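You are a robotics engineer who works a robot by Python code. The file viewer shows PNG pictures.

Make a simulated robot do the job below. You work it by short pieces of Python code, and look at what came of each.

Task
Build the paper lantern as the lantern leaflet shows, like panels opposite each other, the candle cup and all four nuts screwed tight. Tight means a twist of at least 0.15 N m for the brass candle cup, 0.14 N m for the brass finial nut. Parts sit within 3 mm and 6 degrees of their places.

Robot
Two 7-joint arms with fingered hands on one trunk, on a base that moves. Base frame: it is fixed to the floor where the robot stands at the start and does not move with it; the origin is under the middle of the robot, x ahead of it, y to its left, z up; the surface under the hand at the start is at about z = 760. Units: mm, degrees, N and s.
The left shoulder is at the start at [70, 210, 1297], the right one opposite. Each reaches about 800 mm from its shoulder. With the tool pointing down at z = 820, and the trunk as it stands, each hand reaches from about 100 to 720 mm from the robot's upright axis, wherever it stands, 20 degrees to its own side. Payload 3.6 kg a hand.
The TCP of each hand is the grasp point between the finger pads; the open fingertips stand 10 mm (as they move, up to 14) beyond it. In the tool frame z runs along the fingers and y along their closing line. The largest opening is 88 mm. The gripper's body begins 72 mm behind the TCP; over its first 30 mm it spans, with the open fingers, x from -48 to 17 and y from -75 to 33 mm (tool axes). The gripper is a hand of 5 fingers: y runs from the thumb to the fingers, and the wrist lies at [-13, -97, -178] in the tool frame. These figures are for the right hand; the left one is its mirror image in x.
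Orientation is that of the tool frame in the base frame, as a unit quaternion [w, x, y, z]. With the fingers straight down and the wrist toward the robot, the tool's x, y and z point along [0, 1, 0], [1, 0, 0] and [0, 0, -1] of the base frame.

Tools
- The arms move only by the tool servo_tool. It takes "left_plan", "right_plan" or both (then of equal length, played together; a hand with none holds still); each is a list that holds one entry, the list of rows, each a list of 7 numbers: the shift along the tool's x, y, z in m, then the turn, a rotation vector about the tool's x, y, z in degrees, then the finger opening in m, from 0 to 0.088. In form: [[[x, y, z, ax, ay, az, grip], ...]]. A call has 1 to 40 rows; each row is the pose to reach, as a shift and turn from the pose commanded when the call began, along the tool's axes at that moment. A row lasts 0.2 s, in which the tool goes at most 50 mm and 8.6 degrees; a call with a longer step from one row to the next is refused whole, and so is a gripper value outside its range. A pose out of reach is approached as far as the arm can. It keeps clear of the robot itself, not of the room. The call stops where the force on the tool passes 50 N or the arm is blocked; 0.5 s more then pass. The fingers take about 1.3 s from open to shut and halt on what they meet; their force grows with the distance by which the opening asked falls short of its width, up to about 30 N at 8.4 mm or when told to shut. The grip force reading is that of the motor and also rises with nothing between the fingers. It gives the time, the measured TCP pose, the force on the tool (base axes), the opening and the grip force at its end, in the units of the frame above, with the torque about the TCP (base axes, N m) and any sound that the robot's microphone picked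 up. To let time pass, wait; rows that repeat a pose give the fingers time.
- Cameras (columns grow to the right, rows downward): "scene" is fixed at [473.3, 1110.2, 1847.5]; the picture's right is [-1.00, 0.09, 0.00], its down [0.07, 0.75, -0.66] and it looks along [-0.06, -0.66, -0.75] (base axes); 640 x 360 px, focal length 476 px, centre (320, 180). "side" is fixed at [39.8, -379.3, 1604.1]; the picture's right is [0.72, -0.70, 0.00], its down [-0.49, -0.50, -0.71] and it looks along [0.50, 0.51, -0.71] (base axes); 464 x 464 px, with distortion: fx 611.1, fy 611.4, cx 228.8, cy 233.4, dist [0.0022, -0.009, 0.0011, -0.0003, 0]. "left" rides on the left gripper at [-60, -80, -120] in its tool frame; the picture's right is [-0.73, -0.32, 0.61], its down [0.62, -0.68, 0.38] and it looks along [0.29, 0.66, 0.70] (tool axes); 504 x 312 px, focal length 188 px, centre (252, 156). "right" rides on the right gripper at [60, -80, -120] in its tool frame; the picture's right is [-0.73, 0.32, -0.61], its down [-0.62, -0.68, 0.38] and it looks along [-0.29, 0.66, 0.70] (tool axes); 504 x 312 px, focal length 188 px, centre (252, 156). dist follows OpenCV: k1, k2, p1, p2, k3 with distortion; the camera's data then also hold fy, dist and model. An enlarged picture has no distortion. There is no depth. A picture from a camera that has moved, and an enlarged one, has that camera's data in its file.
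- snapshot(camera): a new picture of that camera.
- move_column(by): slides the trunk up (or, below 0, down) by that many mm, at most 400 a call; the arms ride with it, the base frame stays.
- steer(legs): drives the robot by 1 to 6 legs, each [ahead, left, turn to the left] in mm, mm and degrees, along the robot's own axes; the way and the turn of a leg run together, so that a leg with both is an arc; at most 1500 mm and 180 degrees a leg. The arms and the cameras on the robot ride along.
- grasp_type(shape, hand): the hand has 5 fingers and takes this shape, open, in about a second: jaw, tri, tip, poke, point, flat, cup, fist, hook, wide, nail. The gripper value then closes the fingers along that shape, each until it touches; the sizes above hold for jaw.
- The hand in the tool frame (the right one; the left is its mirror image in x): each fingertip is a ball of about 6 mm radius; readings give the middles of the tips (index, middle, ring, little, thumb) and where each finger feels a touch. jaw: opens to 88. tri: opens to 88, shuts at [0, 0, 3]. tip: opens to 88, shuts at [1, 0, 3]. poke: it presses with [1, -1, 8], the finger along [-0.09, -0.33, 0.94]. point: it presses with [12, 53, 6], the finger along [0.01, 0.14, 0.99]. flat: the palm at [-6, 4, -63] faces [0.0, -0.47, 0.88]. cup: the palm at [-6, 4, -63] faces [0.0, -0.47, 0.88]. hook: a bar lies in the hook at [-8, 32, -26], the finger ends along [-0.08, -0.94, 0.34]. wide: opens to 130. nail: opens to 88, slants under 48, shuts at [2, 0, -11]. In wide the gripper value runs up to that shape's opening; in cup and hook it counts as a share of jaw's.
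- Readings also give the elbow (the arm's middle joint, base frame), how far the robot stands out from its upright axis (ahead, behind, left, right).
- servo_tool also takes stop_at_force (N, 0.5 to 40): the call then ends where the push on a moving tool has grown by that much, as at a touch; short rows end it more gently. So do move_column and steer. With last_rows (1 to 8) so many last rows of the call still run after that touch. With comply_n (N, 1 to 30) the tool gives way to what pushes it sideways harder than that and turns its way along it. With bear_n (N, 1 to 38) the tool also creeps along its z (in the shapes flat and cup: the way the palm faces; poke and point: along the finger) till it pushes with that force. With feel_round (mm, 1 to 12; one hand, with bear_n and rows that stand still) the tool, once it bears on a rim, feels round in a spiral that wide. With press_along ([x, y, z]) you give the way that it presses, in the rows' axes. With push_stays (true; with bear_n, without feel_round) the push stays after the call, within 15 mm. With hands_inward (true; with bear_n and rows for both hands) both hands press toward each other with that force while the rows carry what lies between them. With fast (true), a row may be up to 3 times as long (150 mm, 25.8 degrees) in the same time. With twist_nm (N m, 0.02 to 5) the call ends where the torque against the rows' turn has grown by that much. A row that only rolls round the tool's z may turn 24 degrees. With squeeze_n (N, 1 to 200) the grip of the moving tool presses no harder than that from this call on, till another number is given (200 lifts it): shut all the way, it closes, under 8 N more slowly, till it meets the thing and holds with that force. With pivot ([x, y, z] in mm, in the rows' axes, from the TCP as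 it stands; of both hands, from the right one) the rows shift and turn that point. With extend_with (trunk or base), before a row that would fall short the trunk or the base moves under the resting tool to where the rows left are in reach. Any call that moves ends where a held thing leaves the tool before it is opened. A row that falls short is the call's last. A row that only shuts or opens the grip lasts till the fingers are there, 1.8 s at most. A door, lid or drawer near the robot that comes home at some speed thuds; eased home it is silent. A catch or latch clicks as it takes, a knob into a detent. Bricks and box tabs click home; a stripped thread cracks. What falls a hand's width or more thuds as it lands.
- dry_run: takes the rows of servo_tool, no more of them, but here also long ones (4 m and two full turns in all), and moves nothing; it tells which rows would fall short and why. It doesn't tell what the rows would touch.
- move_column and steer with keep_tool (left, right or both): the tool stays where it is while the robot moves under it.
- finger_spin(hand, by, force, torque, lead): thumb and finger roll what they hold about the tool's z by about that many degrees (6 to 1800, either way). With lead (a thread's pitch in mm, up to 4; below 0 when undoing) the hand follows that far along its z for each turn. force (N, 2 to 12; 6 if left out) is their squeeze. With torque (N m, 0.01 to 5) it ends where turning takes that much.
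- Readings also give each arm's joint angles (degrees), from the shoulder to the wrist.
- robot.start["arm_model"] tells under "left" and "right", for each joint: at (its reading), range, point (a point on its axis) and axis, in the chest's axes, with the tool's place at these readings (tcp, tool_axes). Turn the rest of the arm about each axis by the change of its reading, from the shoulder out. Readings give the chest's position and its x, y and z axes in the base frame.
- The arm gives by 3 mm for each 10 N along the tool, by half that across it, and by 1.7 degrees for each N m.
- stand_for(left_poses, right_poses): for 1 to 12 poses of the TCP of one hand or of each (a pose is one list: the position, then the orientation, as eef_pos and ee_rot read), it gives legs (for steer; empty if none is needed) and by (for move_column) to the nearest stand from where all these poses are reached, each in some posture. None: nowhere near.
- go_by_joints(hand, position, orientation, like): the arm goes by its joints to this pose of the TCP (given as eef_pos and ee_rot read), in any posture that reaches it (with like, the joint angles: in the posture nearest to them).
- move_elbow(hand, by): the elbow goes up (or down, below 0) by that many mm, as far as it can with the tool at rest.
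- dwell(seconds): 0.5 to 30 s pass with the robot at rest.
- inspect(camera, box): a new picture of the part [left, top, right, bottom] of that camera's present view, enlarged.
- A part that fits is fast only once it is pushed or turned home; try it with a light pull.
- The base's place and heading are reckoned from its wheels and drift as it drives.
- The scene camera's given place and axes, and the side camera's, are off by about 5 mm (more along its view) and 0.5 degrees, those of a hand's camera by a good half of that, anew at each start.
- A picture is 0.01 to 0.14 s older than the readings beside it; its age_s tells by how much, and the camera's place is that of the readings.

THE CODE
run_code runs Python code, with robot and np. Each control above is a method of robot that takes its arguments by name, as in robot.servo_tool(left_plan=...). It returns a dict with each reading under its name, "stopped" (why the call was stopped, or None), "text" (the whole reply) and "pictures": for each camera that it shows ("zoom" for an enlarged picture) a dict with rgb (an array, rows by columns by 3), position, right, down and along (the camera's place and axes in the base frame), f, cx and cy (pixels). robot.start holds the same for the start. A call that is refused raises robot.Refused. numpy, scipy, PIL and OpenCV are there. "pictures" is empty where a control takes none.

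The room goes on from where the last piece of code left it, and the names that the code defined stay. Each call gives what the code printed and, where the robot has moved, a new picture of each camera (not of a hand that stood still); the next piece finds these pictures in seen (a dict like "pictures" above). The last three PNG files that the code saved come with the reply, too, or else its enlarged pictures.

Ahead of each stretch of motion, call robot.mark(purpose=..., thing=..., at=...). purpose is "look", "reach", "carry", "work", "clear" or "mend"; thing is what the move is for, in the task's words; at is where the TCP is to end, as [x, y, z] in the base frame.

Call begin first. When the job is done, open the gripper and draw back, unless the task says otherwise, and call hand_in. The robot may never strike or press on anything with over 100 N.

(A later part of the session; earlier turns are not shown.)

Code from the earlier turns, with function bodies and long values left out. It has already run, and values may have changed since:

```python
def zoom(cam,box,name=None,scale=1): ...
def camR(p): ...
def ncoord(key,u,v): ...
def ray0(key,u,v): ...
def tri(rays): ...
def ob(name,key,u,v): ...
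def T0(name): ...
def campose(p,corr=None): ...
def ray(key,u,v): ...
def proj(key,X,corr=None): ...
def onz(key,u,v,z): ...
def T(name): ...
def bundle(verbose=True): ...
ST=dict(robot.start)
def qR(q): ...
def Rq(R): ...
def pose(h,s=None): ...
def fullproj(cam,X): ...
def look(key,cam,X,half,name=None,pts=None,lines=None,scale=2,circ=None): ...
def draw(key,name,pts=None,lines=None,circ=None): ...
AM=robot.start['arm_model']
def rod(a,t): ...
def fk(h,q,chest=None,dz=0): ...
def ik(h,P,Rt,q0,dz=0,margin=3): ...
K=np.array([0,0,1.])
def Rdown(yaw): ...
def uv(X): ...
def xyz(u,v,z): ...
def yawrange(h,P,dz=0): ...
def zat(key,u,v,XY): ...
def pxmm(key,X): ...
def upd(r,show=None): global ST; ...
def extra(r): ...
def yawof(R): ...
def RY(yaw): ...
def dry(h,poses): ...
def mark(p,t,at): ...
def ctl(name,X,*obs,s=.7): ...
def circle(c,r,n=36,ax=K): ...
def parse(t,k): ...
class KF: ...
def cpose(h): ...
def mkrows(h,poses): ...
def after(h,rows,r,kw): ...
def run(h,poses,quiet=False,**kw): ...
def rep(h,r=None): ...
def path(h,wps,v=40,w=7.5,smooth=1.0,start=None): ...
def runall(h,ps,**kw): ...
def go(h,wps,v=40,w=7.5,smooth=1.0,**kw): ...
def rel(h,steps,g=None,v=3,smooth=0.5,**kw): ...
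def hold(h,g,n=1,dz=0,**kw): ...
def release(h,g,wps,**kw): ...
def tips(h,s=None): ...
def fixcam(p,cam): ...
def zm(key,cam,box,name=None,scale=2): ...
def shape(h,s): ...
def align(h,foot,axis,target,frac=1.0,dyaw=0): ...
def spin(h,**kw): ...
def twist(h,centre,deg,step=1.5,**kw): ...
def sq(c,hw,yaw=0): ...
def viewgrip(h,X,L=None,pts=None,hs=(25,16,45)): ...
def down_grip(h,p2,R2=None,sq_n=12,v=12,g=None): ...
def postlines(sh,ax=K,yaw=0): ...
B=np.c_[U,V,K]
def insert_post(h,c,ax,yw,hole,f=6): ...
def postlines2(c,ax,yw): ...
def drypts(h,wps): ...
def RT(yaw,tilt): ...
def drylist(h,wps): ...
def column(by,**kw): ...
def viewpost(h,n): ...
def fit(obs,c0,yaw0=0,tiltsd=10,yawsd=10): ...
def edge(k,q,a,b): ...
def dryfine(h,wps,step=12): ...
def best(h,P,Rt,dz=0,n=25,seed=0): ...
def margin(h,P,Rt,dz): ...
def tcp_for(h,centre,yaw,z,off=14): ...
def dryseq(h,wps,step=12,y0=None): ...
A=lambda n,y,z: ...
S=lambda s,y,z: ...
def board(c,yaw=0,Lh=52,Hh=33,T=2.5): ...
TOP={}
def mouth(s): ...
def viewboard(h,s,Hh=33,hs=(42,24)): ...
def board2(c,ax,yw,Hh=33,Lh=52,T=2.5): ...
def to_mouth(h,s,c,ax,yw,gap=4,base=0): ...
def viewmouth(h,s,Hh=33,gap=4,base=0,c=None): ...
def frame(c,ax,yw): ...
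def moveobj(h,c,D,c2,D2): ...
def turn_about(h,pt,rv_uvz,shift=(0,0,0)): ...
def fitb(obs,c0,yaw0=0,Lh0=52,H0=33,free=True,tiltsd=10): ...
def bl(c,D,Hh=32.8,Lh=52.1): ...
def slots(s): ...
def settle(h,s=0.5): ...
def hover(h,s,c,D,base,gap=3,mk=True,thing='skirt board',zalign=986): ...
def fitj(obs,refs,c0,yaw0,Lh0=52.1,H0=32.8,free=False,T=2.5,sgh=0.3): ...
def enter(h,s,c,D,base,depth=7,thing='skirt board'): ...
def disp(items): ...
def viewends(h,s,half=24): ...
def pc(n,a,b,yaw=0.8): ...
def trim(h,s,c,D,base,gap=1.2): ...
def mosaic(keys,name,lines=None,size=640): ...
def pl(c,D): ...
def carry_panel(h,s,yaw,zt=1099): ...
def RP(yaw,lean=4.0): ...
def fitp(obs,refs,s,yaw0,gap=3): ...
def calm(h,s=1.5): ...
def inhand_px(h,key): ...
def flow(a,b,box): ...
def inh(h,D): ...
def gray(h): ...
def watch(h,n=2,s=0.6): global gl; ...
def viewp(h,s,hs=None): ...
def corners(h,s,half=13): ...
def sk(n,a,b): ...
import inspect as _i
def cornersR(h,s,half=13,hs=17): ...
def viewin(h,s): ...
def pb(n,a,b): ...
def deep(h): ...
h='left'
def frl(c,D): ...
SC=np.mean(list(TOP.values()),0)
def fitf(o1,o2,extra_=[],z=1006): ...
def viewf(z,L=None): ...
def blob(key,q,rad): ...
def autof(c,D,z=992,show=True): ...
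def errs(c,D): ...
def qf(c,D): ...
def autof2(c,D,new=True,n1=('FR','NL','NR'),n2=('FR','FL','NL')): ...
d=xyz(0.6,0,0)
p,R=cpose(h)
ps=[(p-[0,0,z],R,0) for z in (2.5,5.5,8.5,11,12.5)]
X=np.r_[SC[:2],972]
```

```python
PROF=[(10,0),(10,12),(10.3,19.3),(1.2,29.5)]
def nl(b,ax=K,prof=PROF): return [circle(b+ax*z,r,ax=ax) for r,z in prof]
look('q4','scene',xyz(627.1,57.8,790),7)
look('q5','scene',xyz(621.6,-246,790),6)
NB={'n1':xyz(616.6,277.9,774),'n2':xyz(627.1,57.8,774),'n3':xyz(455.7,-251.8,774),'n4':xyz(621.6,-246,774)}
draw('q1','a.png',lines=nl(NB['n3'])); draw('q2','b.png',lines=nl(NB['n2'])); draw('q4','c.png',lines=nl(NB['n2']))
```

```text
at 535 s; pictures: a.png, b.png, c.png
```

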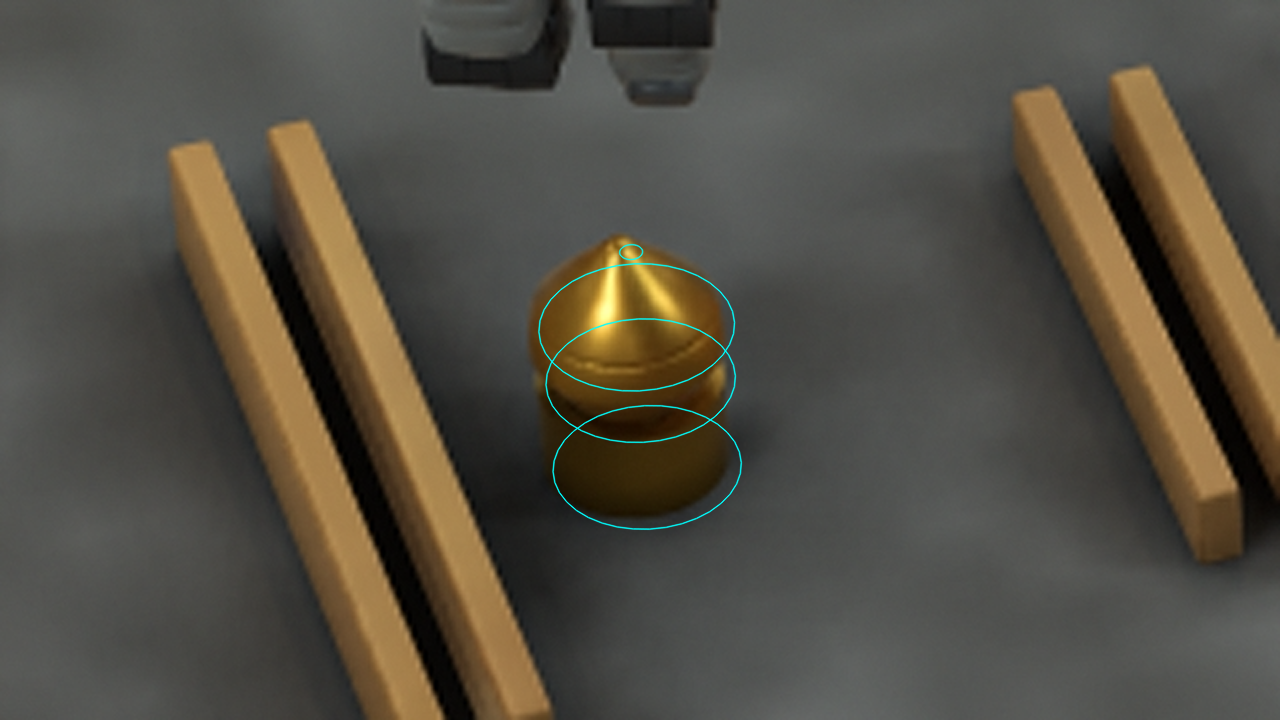

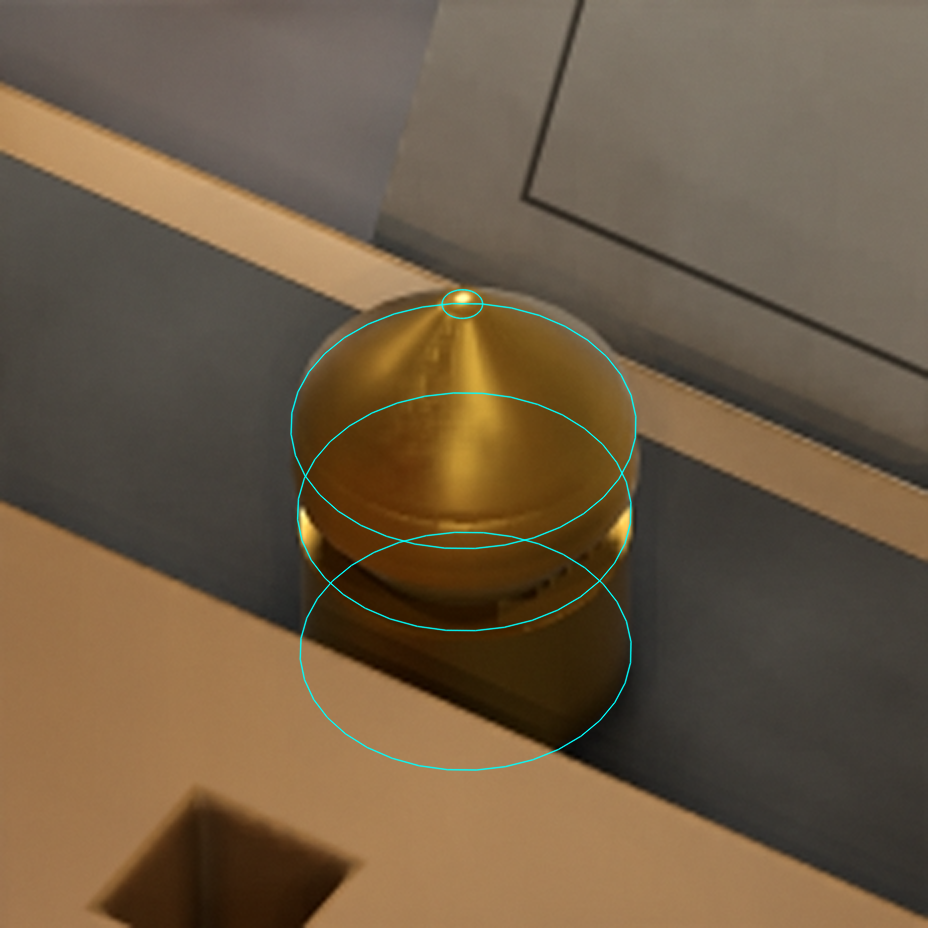

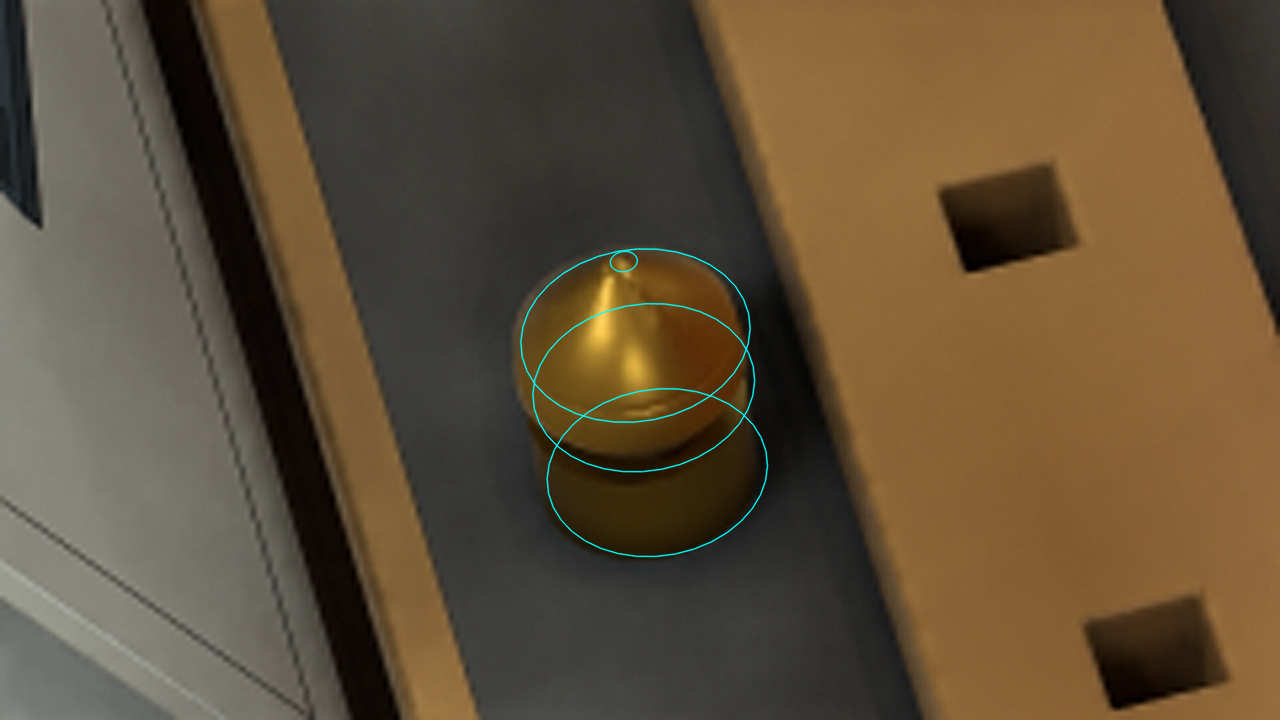

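```python
for hh,names,yaws in [('left',('NL','FR','FL'),(10,-10,-30,-50,-70,-90,-110,-130)),('right',('NL','FR','NR'),(130,110,90,70,50,30,10,-10))]:
    print(hh,yaws)
    for n in names:
        P=np.r_[TOP[n][:2],990]
        print('  ',n,[[margin(hh,P,RY(y),dz) for y in yaws] for dz in (60,0,-80)])
for dz in (-40,-60,-80,-100,-130):
    print('n4',dz,[margin('right',xyz(621.6,-246,790),RY(y),dz) for y in (0,15,30,45,60)])
```

```text
left (10, -10, -30, -50, -70, -90, -110, -130)
   NL [[6, 6, 6, 6, 6, 15, 15, 15], [0, 0, 0, 1, 6, 6, 15, 15], [0, 0, 0, 0, 0, 6, 6, 15]]
   FR [[6, 15, 15, 15, 15, 15, 15, 15], [6, 15, 15, 15, 15, 15, 15, 15], [6, 15, 15, 15, 15, 15, 15, 15]]
   FL [[6, 15, 15, 15, 15, 15, 15, 15], [6, 15, 15, 15, 15, 15, 15, 15], [6, 6, 6, 15, 15, 15, 15, 15]]
right (130, 110, 90, 70, 50, 30, 10, -10)
   NL [[15, 15, 15, 15, 1, 15, 6, 1], [15, 15, 15, 15, 15, 1, 1, 1], [15, 15, 15, 15, 15, 15, 1, 1]]
   FR [[6, 15, 15, 15, 15, 1, 1, 15], [6, 15, 15, 15, 15, 1, 1, 15], [6, 15, 15, 15, 15, 15, 1, 15]]
   NR [[15, 15, 15, 15, 1, 1, 6, 6], [15, 15, 15, 15, 15, 1, 1, 6], [15, 15, 15, 15, 15, 6, 1, 15]]
n4 -40 [0, 0, 0, 0, 0]
n4 -60 [15, 0, 0, 0, 0]
n4 -80 [15, 15, 0, 0, 0]
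n4 -100 [15, 15, 0, 0, 0]
n4 -130 [15, 15, 15, 0, 0]
at 535 s; pictures: none, as the robot has not moved
```

```python
print([uv(onz('q4',x,y,791)) for x,y in [(697,0),(925,720)]])
look('L1','side',xyz(700,60,880),150,'a.png'); look('L2','scene',xyz(700,100,880),120,'b.png')
print({k:ST[k] for k in ST if 'elbow' in k or 'stand' in k or 'chest' in k})
p_,R_,pts,ax=fk('left',ST['left_joint angles']); print([uv(x).round() for x in pts]); print(AM['left']['range'])
```

```text
[array([612.26,  17.86, 791.  ]), array([612.76, 107.65, 791.  ])]
{'left_elbow': [335.3, 390.2, 1387.3], 'right_elbow': [262.8, -309.1, 1195.0], 'stands out': [578.0, 267.0, 373.0, 463.0], 'chest position': [-16.5, 88.3, 1315.2], 'chest axes': [[1.0, -0.0001, -0.003], [0.0001, 1.0, 0.0006], [0.003, -0.0006, 1.0]]}
[array([ 104.,  211., 1315.]), array([ 121.,  277., 1316.]), array([ 208.,  290., 1342.]), array([ 420.,  298., 1387.]), array([ 411.,  226., 1321.]), array([ 335.,   96., 1192.]), array([ 366.,  101., 1147.])]
[[-66.0, 170.0], [-23.0, 147.0], [-147.0, 147.0], [2.0, 144.0], [-164.0, 164.0], [-81.0, 81.0], [-172.0, 172.0]]
at 535 s; pictures: a.png, b.png
```

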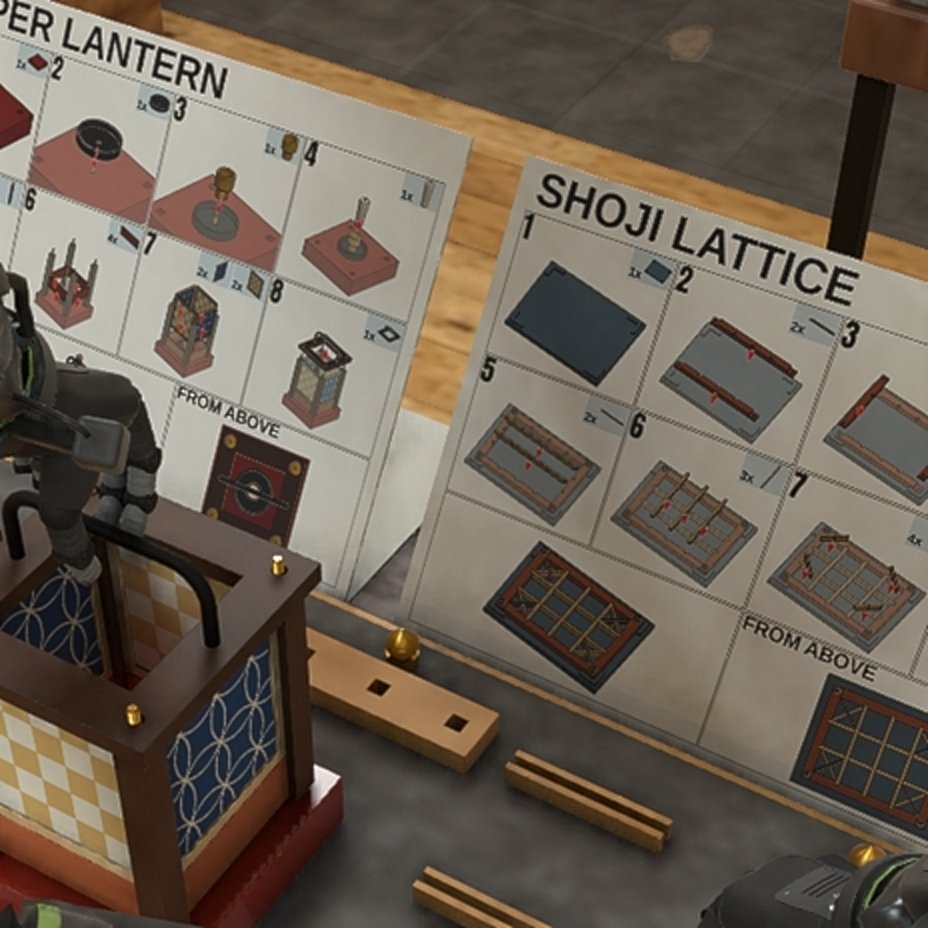

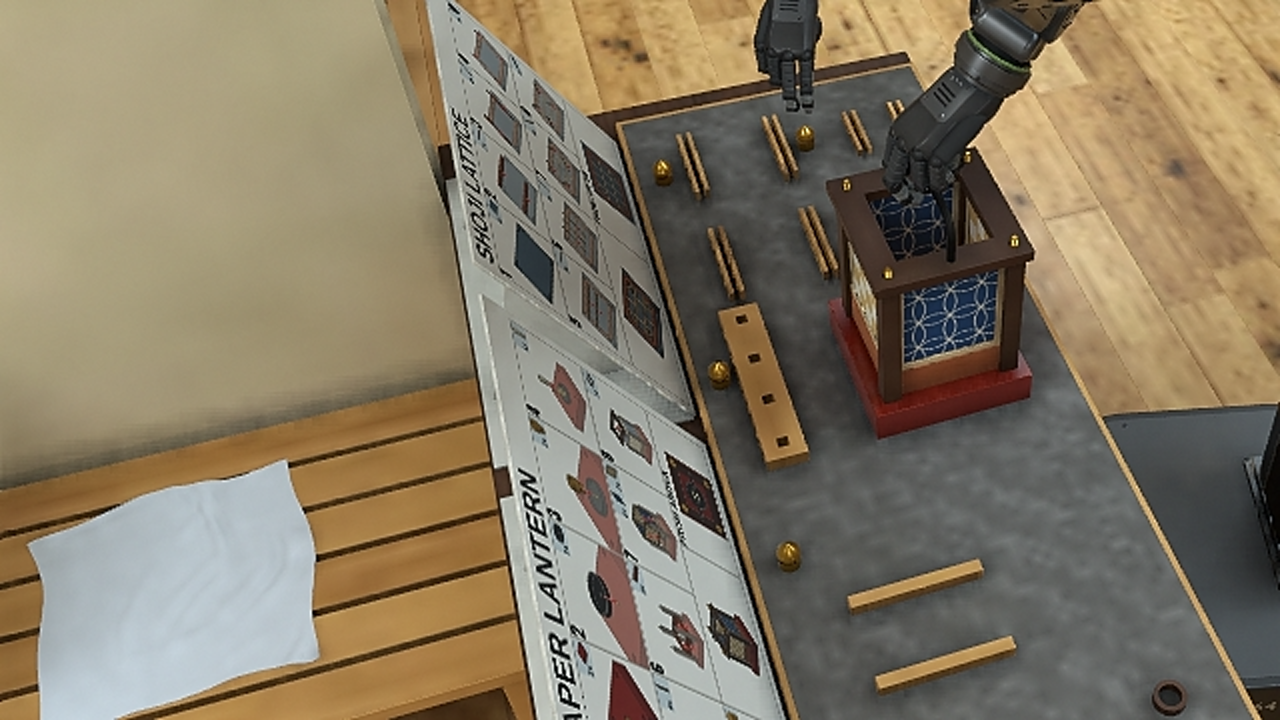

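```python
for a,b in [((472,138),(483,296)),((528,156),(473,268)),((400,617),(694,417))]:
    X,e=tri([ray('L1',*a),ray('L2',*b)]); print(uv(X),e)
def boxd(P,lo,hi):
    return np.linalg.norm(np.maximum(0,np.maximum(np.array(lo)-P,P-np.array(hi))),axis=-1)
def obst(P,nuts=False):
    P=np.atleast_2d(P)@B
    d=np.minimum(boxd(P,(355,23,774),(502,170,1003 if nuts else 982)),boxd(P,(423,34,972),(434,160,1021)))
    return d
def board_d(P):
    P=np.atleast_2d(P)@B; n=np.array([-np.cos(BA),0,np.sin(BA)]); return (P-np.array([BU,0,774]))@n
BU,BA=660,np.radians(20)
def clear(h,q,dz,nuts=False):
    p,R,pts,ax=fk(h,q,dz=dz); s=-1 if h=='left' else 1
    seg=lambda a,b:np.linspace(a,b,25)
    parts={'upper':(seg(pts[1],pts[3]),55),'fore':(seg(pts[3],pts[5]),50),'wrist':(seg(pts[5],p+R@[-13*s,-30,-100]),45),'cam':(p+R@[60*s,-80,-120],25),
           'little':(p+R@[-38*s,15,-65],15),'index':(p+R@[8*s,35,-35],12)}
    return {k:(round(float(obst(P,nuts).min()-r)),round(float(board_d(P).min()-r))) for k,(P,r) in parts.items()},uv(pts[3]).round()
def sols(h,P,Rt,dz,n=14,m=8):
    rg=np.array(AM[h]['range']);rs=np.random.RandomState(2);out=[]
    for i in range(n):
        q0=np.array(ST[h+'_joint angles'])+ (rs.randn(7)*25 if i else 0)
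        q,e=ik(h,P,Rt,q0,dz,margin=m)
        if e<2e-3: out.append(q)
    return out
P2=xyz(627.6,57.9,790.5)
for dz in (0,-80,-130):
    for y in (-45,-70,-85,-100):
        S=sols('left',P2,RY(y),dz)
        if not S: print(dz,y,'none'); continue
        C=[clear('left',q,dz) for q in S]; C.sort(key=lambda c:c[0]['fore'][0])
        print(dz,y,len(S),'worst',C[0],'\n       best',C[-1][0]['fore'],C[-1][1])
```

```text
[ 808.87  123.28 1023.26] [0.96, 0.96]
[ 812.71   87.26 1020.87] [0.75, 0.75]
[663.36  85.   768.18] [2.31, 2.31]
0 -45 14 worst ({'upper': (121, 335), 'fore': (-12, 103), 'wrist': (21, 37), 'cam': (2, 145), 'little': (148, 8), 'index': (133, 18)}, array([ 385.,  263., 1158.])) 
       best (-8, 103) [ 395.  242. 1178.]
0 -70 none
0 -85 none
0 -100 none
-80 -45 14 worst ({'upper': (139, 304), 'fore': (-11, 103), 'wrist': (21, 37), 'cam': (1, 145), 'little': (148, 8), 'index': (133, 18)}, array([ 410.,  315., 1137.])) 
       best (-3, 103) [ 423.  280. 1178.]
-80 -70 14 worst ({'upper': (117, 304), 'fore': (9, 67), 'wrist': (59, 23), 'cam': (17, 131), 'little': (151, 5), 'index': (118, 32)}, array([ 399.,  307., 1107.])) 
       best (18, 67) [ 419.  273. 1159.]
-80 -85 14 worst ({'upper': (83, 304), 'fore': (11, 43), 'wrist': (85, 16), 'cam': (34, 115), 'little': (150, 7), 'index': (109, 41)}, array([ 395.,  272., 1096.])) 
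       best (21, 43) [ 411.  249. 1137.]
-80 -100 none
-130 -45 14 worst ({'upper': (146, 292), 'fore': (-11, 103), 'wrist': (21, 37), 'cam': (2, 145), 'little': (148, 8), 'index': (133, 18)}, array([ 416.,  336., 1118.])) 
       best (-4, 103) [ 428.  297. 1169.]
-130 -70 14 worst ({'upper': (130, 289), 'fore': (12, 67), 'wrist': (59, 23), 'cam': (17, 131), 'little': (151, 5), 'index': (118, 32)}, array([ 408.,  332., 1088.])) 
       best (20, 67) [ 426.  296. 1150.]
-130 -85 14 worst ({'upper': (104, 286), 'fore': (17, 43), 'wrist': (85, 16), 'cam': (34, 115), 'little': (150, 7), 'index': (109, 41)}, array([ 406.,  310., 1073.])) 
       best (28, 43) [ 424.  283. 1131.]
-130 -100 14 worst ({'upper': (61, 285), 'fore': (10, 20), 'wrist': (98, 9), 'cam': (55, 95), 'little': (145, 11), 'index': (99, 49)}, array([ 406.,  264., 1070.])) 
       best (22, 19) [ 417.  246. 1107.]
at 535 s; pictures: none, as the robot has not moved
```

```python
BU,BA=665,np.radians(30.5)
NB['n2']=xyz(627.6,57.9,774); NB['n3']=xyz(456.6,-252.6,774)
p,R=cpose(h)
mark('clear','top frame',p+xyz(15,5,50))
r=go(h,[(p+[0,0,28],None,26,14),(p+xyz(15,5,50),RY(4),30,22)],smooth=0.6)
shape(h,'tip')
Pa=NB['n2']+[0,0,16.5+25+100]
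ps=path(h,[(xyz(520,95,1060),RY(-35),60),(xyz(610,65,1000),RY(-78),36),(Pa,RY(-82),32,25)])
r=dry(h,ps)
q=ST['left_joint angles']
for P,Rt,g in ps[::2]+[ps[-1]]:
    q,e=ik(h,P,Rt,q,0,margin=5); print(uv(P).round(),round(e,3),clear(h,q,0))
```

```text
left t=536.3 uvz=[ 442.83   98.5  1059.  ] cmd=[ 443.36   99.85 1059.47] yaw=4.0 zax=[-0.   -0.01] w=31.3 gf=0.0 F=[0.02 0.51 0.1 ] M=[-0.032, 0.039, 0.02] q=[118.4, 24.2, -136.3, 133.3, 53.1, -71.1, 135.4] chz=1312.4
    left joints allow a turn about the tool's z of: [70.0, -80.0] | []
left tip 77.6 [[-1.4, 49.8, 1.2], [6.9, -2.6, -37.9], [21.1, -6.4, -47.3], [31.0, -8.0, -52.1], [-0.6, -49.2, 1.3]]
dry 17 : every row is in reach | left fingertips at the last pose, as now bent (base frame): [[613.0, 161.0, 914.0], [601.0, 214.0, 953.0], [613.0, 220.0, 963.0], [622.0, 225.0, 968.0], [577.0, 253.0, 915.0]]
[ 447.  100. 1059.] 0.001 ({'upper': (356, 506), 'fore': (178, 457), 'wrist': (94, 365), 'cam': (142, 436), 'little': (92, 339), 'index': (76, 308)}, array([ 401.,  321., 1432.]))
[ 471.   98. 1060.] 0.0 ({'upper': (360, 512), 'fore': (171, 432), 'wrist': (94, 341), 'cam': (139, 425), 'little': (104, 311), 'index': (90, 289)}, array([ 395.,  344., 1434.]))
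[ 500.   96. 1060.] 0.0 ({'upper': (361, 513), 'fore': (167, 399), 'wrist': (101, 312), 'cam': (135, 408), 'little': (126, 280), 'index': (104, 269)}, array([ 391.,  370., 1427.]))
[ 529.   92. 1053.] 0.0 ({'upper': (359, 505), 'fore': (162, 357), 'wrist': (110, 278), 'cam': (127, 381), 'little': (135, 247), 'index': (105, 246)}, array([ 392.,  381., 1413.]))
[ 559.   82. 1034.] 0.0 ({'upper': (348, 485), 'fore': (156, 304), 'wrist': (115, 235), 'cam': (111, 342), 'little': (137, 207), 'index': (100, 217)}, array([ 403.,  371., 1392.]))
[ 589.   72. 1014.] 0.0 ({'upper': (314, 446), 'fore': (165, 248), 'wrist': (114, 192), 'cam': (108, 297), 'little': (146, 170), 'index': (102, 188)}, array([ 412.,  374., 1331.]))
[612.  64. 984.] 0.0 ({'upper': (266, 415), 'fore': (158, 199), 'wrist': (111, 152), 'cam': (102, 253), 'little': (150, 135), 'index': (104, 158)}, array([ 417.,  353., 1278.]))
[623.  60. 938.] 0.001 ({'upper': (220, 396), 'fore': (126, 163), 'wrist': (96, 119), 'cam': (66, 218), 'little': (147, 104), 'index': (106, 128)}, array([ 415.,  327., 1240.]))
[628.  58. 916.] 0.0 ({'upper': (195, 389), 'fore': (110, 145), 'wrist': (93, 102), 'cam': (52, 201), 'little': (150, 88), 'index': (111, 112)}, array([ 412.,  310., 1220.]))
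[628.  58. 916.] 0.0 ({'upper': (195, 389), 'fore': (110, 145), 'wrist': (93, 102), 'cam': (52, 201), 'little': (150, 88), 'index': (111, 112)}, array([ 412.,  310., 1220.]))
at 537 s; pictures: scene, left, side
```

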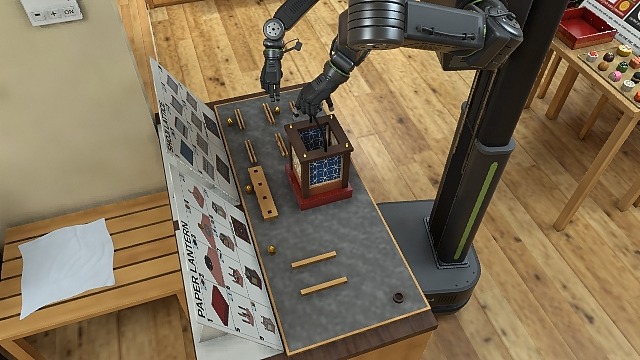

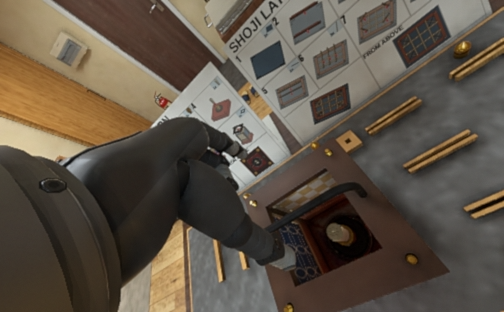

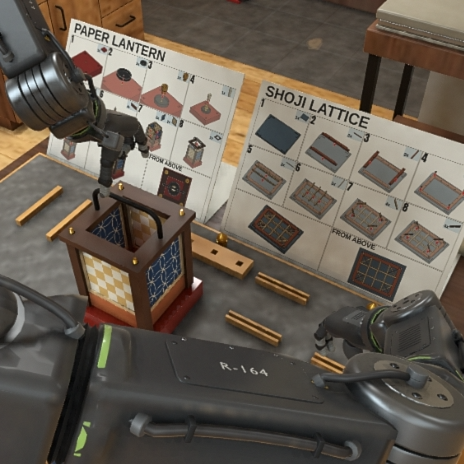

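```python
mark('reach','brass finial nut',NB['n2']+[0,0,16.5])
r=run(h,ps)
q=np.array(ST['left_joint angles']); print(clear(h,q,-100))
q2,e=ik(h,NB['n2']+[0,0,16.5],RY(-82),q,-100,margin=5); print(e,q2.round(),clear(h,q2,-100))
qr,e=ik('right',*cpose('right'),ST['right_joint angles'],-100,margin=5); print(e,qr.round(),clear('right',qr,-100))
```

```text
left t=541.4 uvz=[627.35  59.43 915.  ] cmd=[627.54  58.33 915.36] yaw=-82.0 zax=[-0.01 -0.04] w=31.6 gf=0.1 F=[-0.12  0.75  0.9 ] M=[0.027, -0.017, 0.01] q=[71.6, 25.8, -100.8, 52.5, 124.2, -40.3, -62.4] chz=1313.4
    left joints allow a turn about the tool's z of: [20.0, -20.0] | []
({'upper': (127, 338), 'fore': (33, 96), 'wrist': (78, 54), 'cam': (28, 152), 'little': (148, 39), 'index': (109, 64)}, array([ 411.,  314., 1117.]))
0.00021430839932285185 [ 68.  22. -99.  45. 126. -41. -67.] ({'upper': (104, 333), 'fore': (17, 82), 'wrist': (79, 39), 'cam': (30, 137), 'little': (150, 24), 'index': (110, 49)}, array([ 406.,  297., 1100.]))
1.788606617899669e-05 [  77.   51. -104.   81.  124.  -45.  -70.] ({'upper': (376, 569), 'fore': (321, 287), 'wrist': (262, 228), 'cam': (296, 333), 'little': (262, 204), 'index': (227, 221)}, array([ 167., -398., 1157.]))
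at 541 s; pictures: scene, left, side
```

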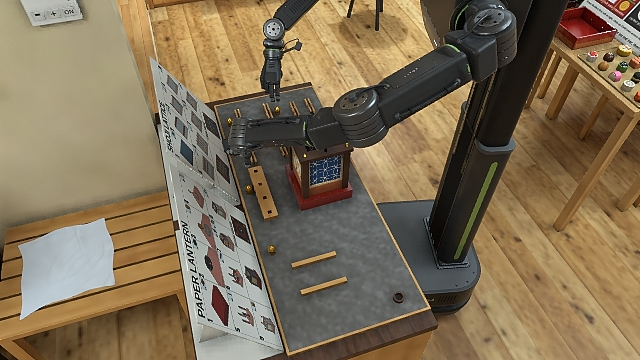

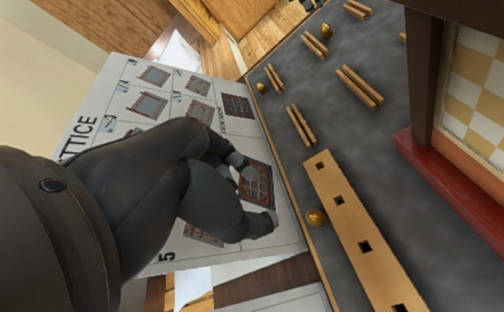

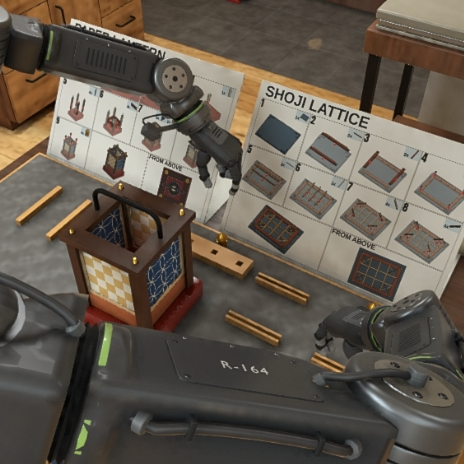

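```python
r=column(-100,keep_tool='right'); rep('left'); rep('right')
q=np.array(ST['left_joint angles']); print(clear(h,q,0))
def viewn(h,b,hs=(18,11,35),ax=K,side=True):
    cs=[(t,6) for t in tips(h)[[0,4]]]; X=b+[0,0,20]; L=nl(b,ax)
    if side: look('f1','side',X,hs[0],'a.png',lines=L,circ=cs)
    look('f2','scene',X,hs[1],'b.png',lines=L,circ=cs); look('f3',h,X,hs[2],'c.png',lines=L,circ=cs)
PROF[:]=[(10,0),(10,11.5),(10.4,17.5),(1.2,29.3)]
viewn(h,NB['n2'],hs=(24,14,45))
```

```text
(pose differs from commanded) [ 0.97  1.64 -3.76] [-0.31 -0.11  0.08]
column -97.20000000000005 
left t=543.4 uvz=[628.51  59.97 814.4 ] cmd=[628.49  59.93 814.49] yaw=-81.9 zax=[ 0.07 -0.27] w=31.6 gf=0.1 F=[ 0.1  -0.02  0.4 ] M=[0.027, -0.017, -0.02] q=[71.6, 25.5, -101.3, 51.9, 125.0, -40.1, -63.0] chz=1216.2
right t=543.4 uvz=[ 453.36 -250.65  854.4 ] cmd=[ 453.64 -250.68  854.38] yaw=65.0 zax=[-0.03  0.24] w=28.7 gf=0.0 F=[ 0.   0.  -0.3] M=[-0.027, -0.024, -0.03] q=[75.6, 51.8, -102.3, 81.3, 123.0, -45.2, -70.2] chz=1216.2
({'upper': (128, 339), 'fore': (34, 96), 'wrist': (78, 53), 'cam': (28, 152), 'little': (149, 39), 'index': (109, 63)}, array([ 411.,  314., 1120.]))
at 543 s; pictures: scene, left, side, a.png, b.png, c.png
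```

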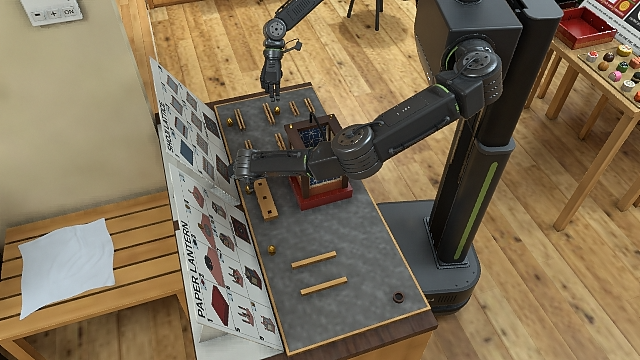

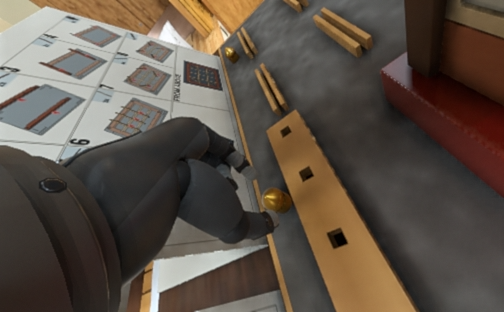

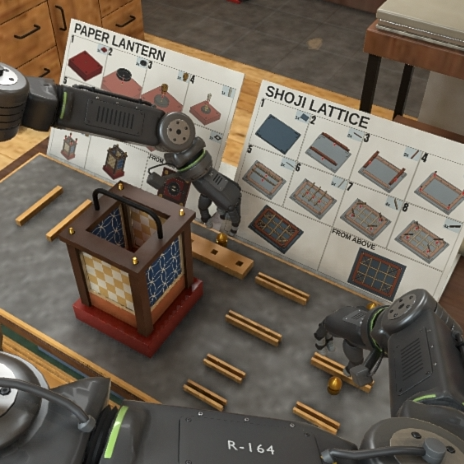

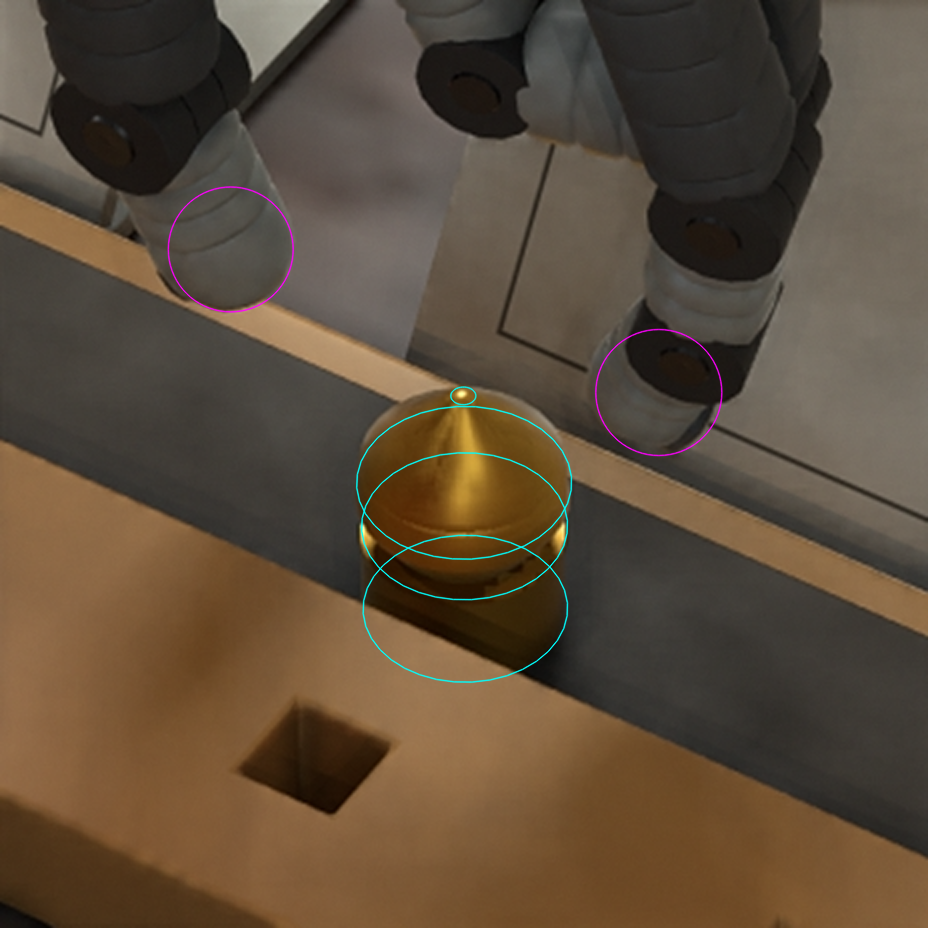

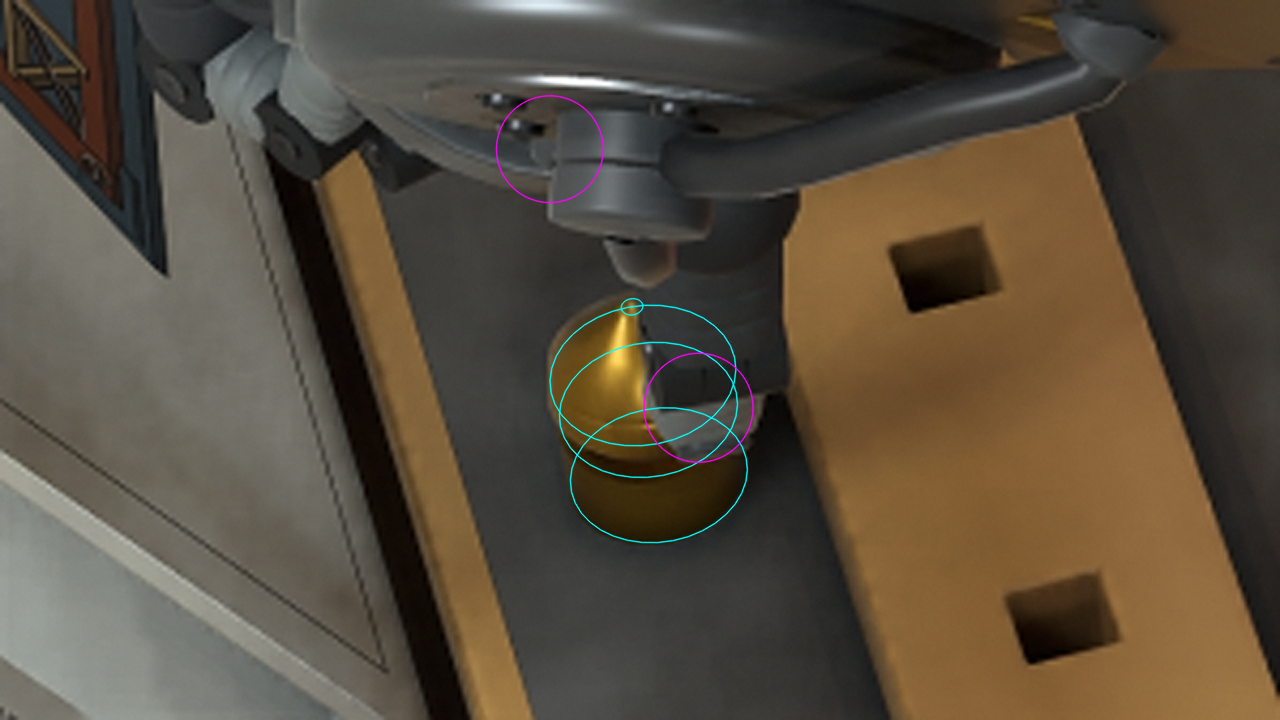

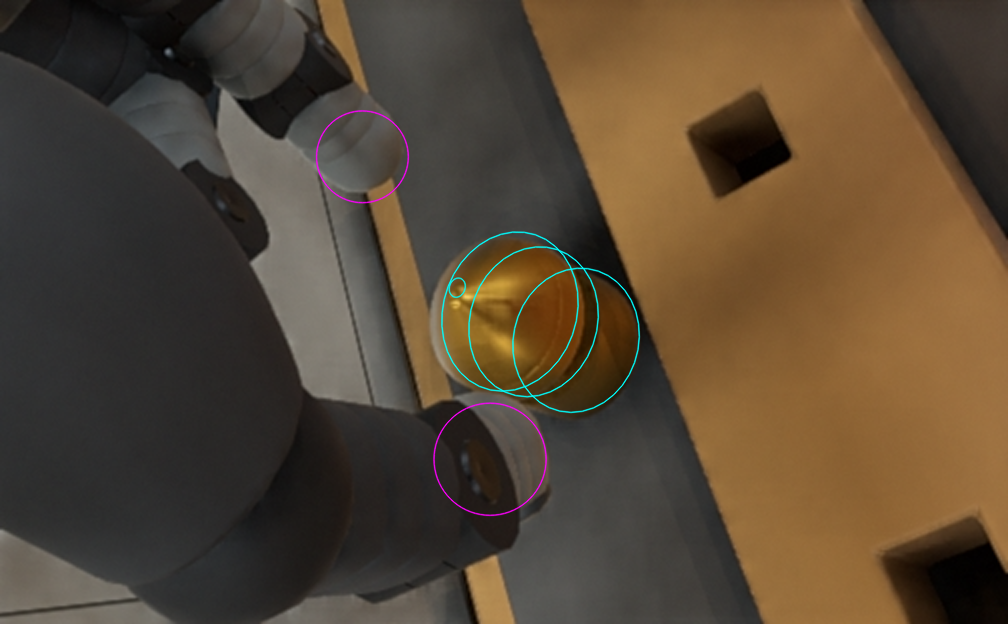

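```python
def tcpfor(h,b,R,hz=16.5):
    s=-1 if h=='left' else 1
    return b+[0,0,hz]-R@np.array([1.0*s,0,0])
Pg=tcpfor(h,NB['n2']+xyz(0.1,0.2,0),RY(-82))
ps=path(h,[(Pg+[0,0,10],RY(-82),30,8),(Pg,RY(-82),28,6)],smooth=0.6); ps.append((ps[-1][0],ps[-1][1],0))
r=run(h,ps,squeeze_n=6); print(ST['left_fingertips'])
viewn(h,NB['n2'],hs=(16,14,30))
```

```text
left t=546.9 uvz=[628.93  55.85 789.4 ] cmd=[628.82  57.07 789.95] yaw=-82.0 zax=[0.06 0.07] w=15.4 gf=6.1 F=[-0.9   0.12 -0.4 ] M=[-0.027, -0.024, 0.0] q=[68.1, 21.9, -99.2, 45.0, 125.3, -41.0, -67.1] chz=1216.3
    left joints allow a turn about the tool's z of: [10.0, -20.0] | ['left_touch: [[-0.2, 8.9, 3.4], -, -, -, [0.3, -11.0, 2.1]]']
[[-0.3, 11.7, 4.0], [7.0, -3.2, -47.5], [21.2, -4.7, -53.5], [31.4, -6.4, -59.4], [-0.5, -15.8, 2.1]]
at 547 s; pictures: scene, left, side, a.png, b.png, c.png
```

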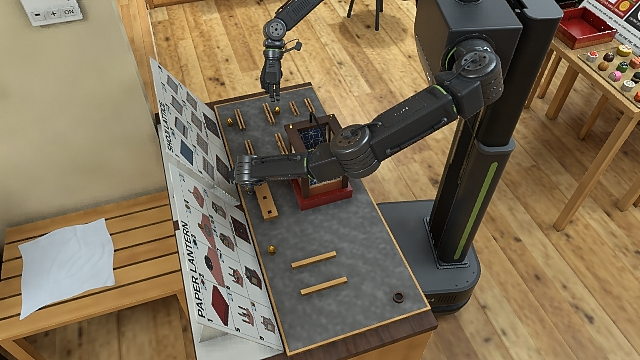

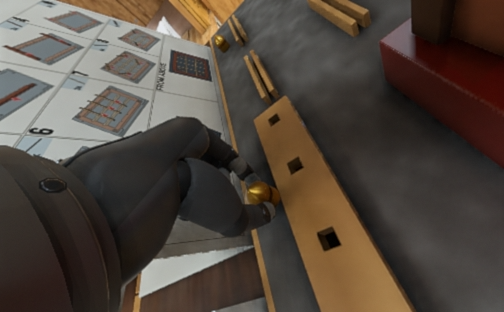

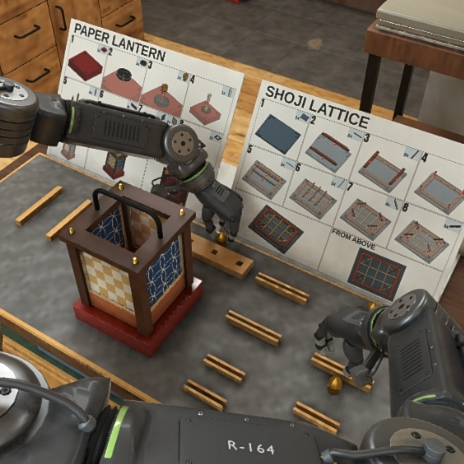

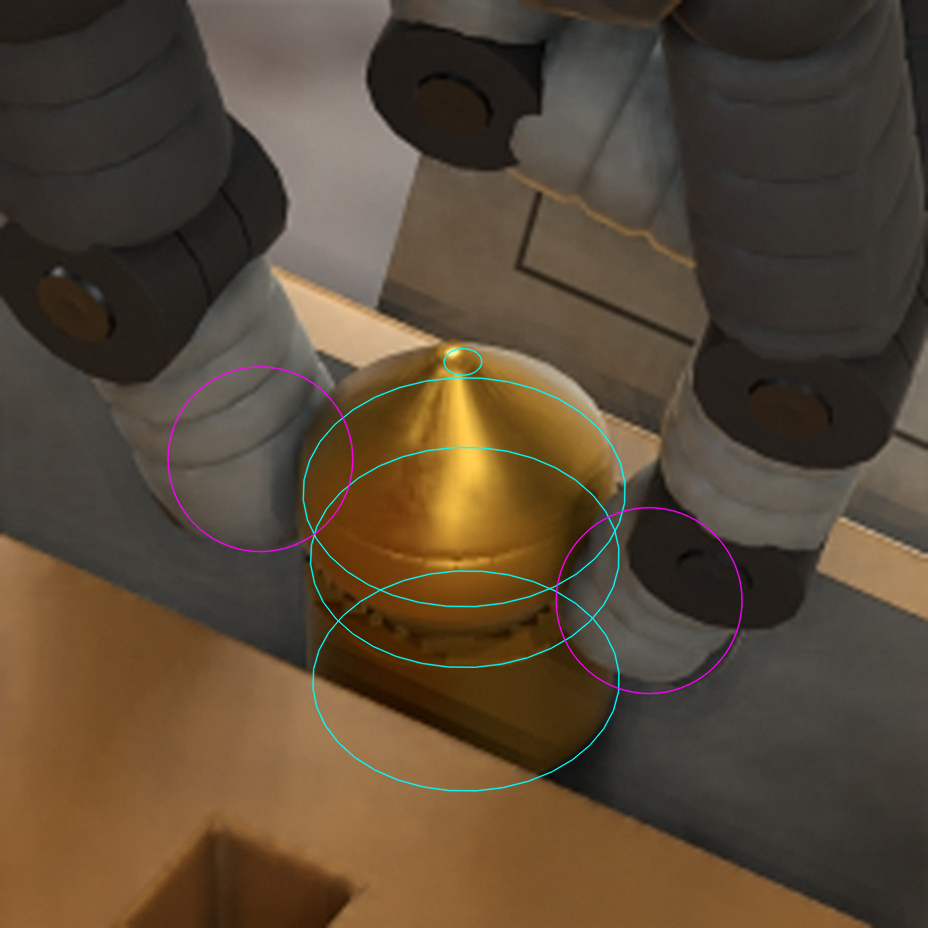

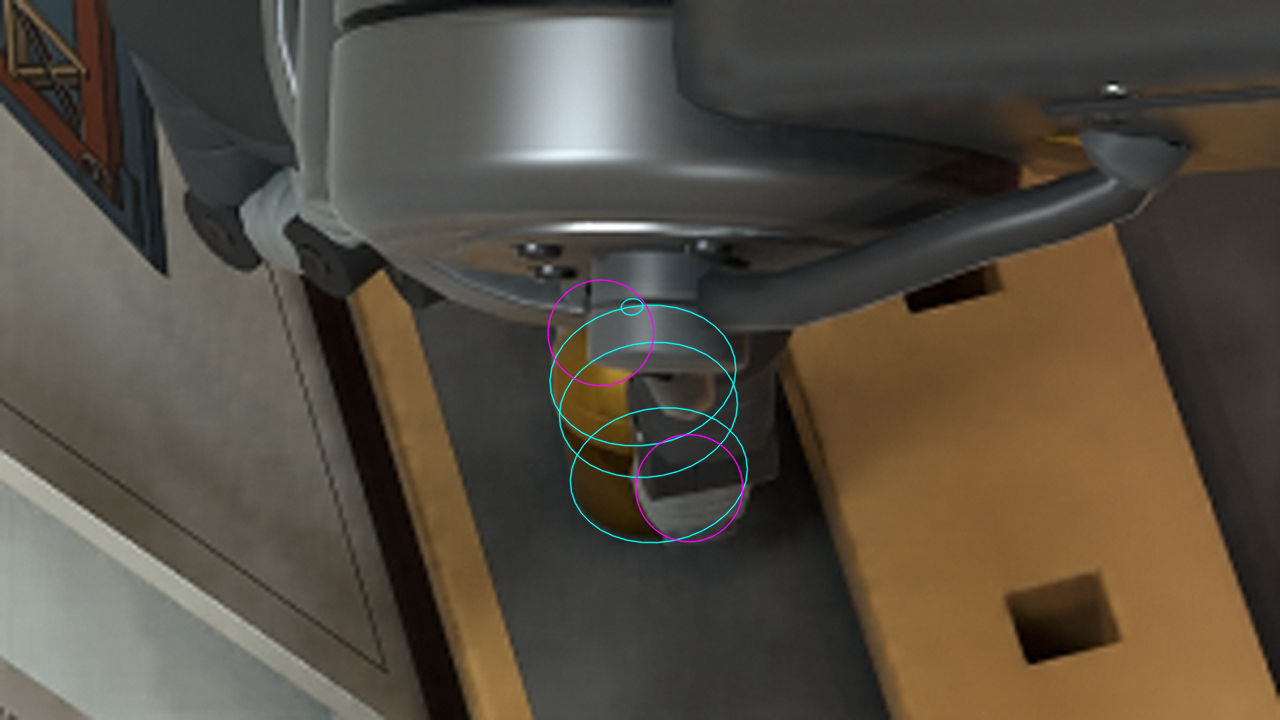

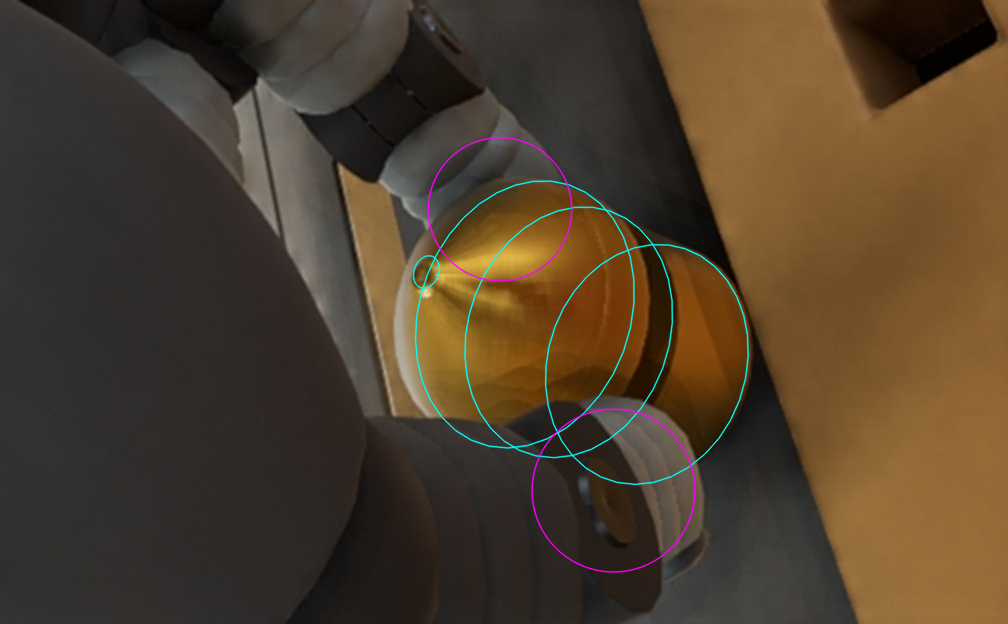

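```python
p,R=cpose(h); bn=NB['n2']+xyz(0.6,0.3,0); INH=R.T@(bn-p); print(INH)
Rt=RY(-50)
Ph=TOP['FR']+[0,0,5]-Rt@INH
wps=[(p+[0,0,25],None,0,10),(p+xyz(-10,0,130),RY(-78),0,35),(xyz(575,48,1015),RY(-60),0,35),(Ph+xyz(12,1,16),Rt,0,25),(Ph,Rt,0,8)]
ps=path(h,wps); r=dry(h,ps)
q=ST['left_joint angles']
for P,Rq,g in ps[::3]+[ps[-1]]:
    q,e=ik(h,P,Rq,q,0,margin=5); print(uv(P).round(),round(e,3),{k:v[0] for k,v in clear(h,q,0)[0].items()})
```

```text
[-0.48 -1.19 15.95]
dry 17 : every row is in reach | left fingertips at the last pose, as now bent (base frame): [[474.0, 148.0, 1000.0], [466.0, 162.0, 1051.0], [473.0, 175.0, 1057.0], [478.0, 183.0, 1062.0], [451.0, 164.0, 1001.0]]
[629.  57. 792.] 0.0 {'upper': 102, 'fore': 18, 'wrist': 80, 'cam': 31, 'little': 151, 'index': 112}
[627.  57. 828.] 0.0 {'upper': 134, 'fore': 41, 'wrist': 80, 'cam': 29, 'little': 150, 'index': 111}
[615.  56. 922.] 0.0 {'upper': 207, 'fore': 102, 'wrist': 80, 'cam': 45, 'little': 138, 'index': 101}
[ 574.   48. 1005.] 0.0 {'upper': 271, 'fore': 142, 'wrist': 96, 'cam': 90, 'little': 128, 'index': 88}
[ 510.   41. 1016.] 0.001 {'upper': 285, 'fore': 125, 'wrist': 72, 'cam': 91, 'little': 95, 'index': 63}
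[ 489.   39. 1003.] 0.0 {'upper': 283, 'fore': 110, 'wrist': 49, 'cam': 82, 'little': 75, 'index': 47}
[ 488.   39. 1002.] 0.0 {'upper': 283, 'fore': 109, 'wrist': 47, 'cam': 81, 'little': 73, 'index': 45}
at 547 s; pictures: scene, side
```

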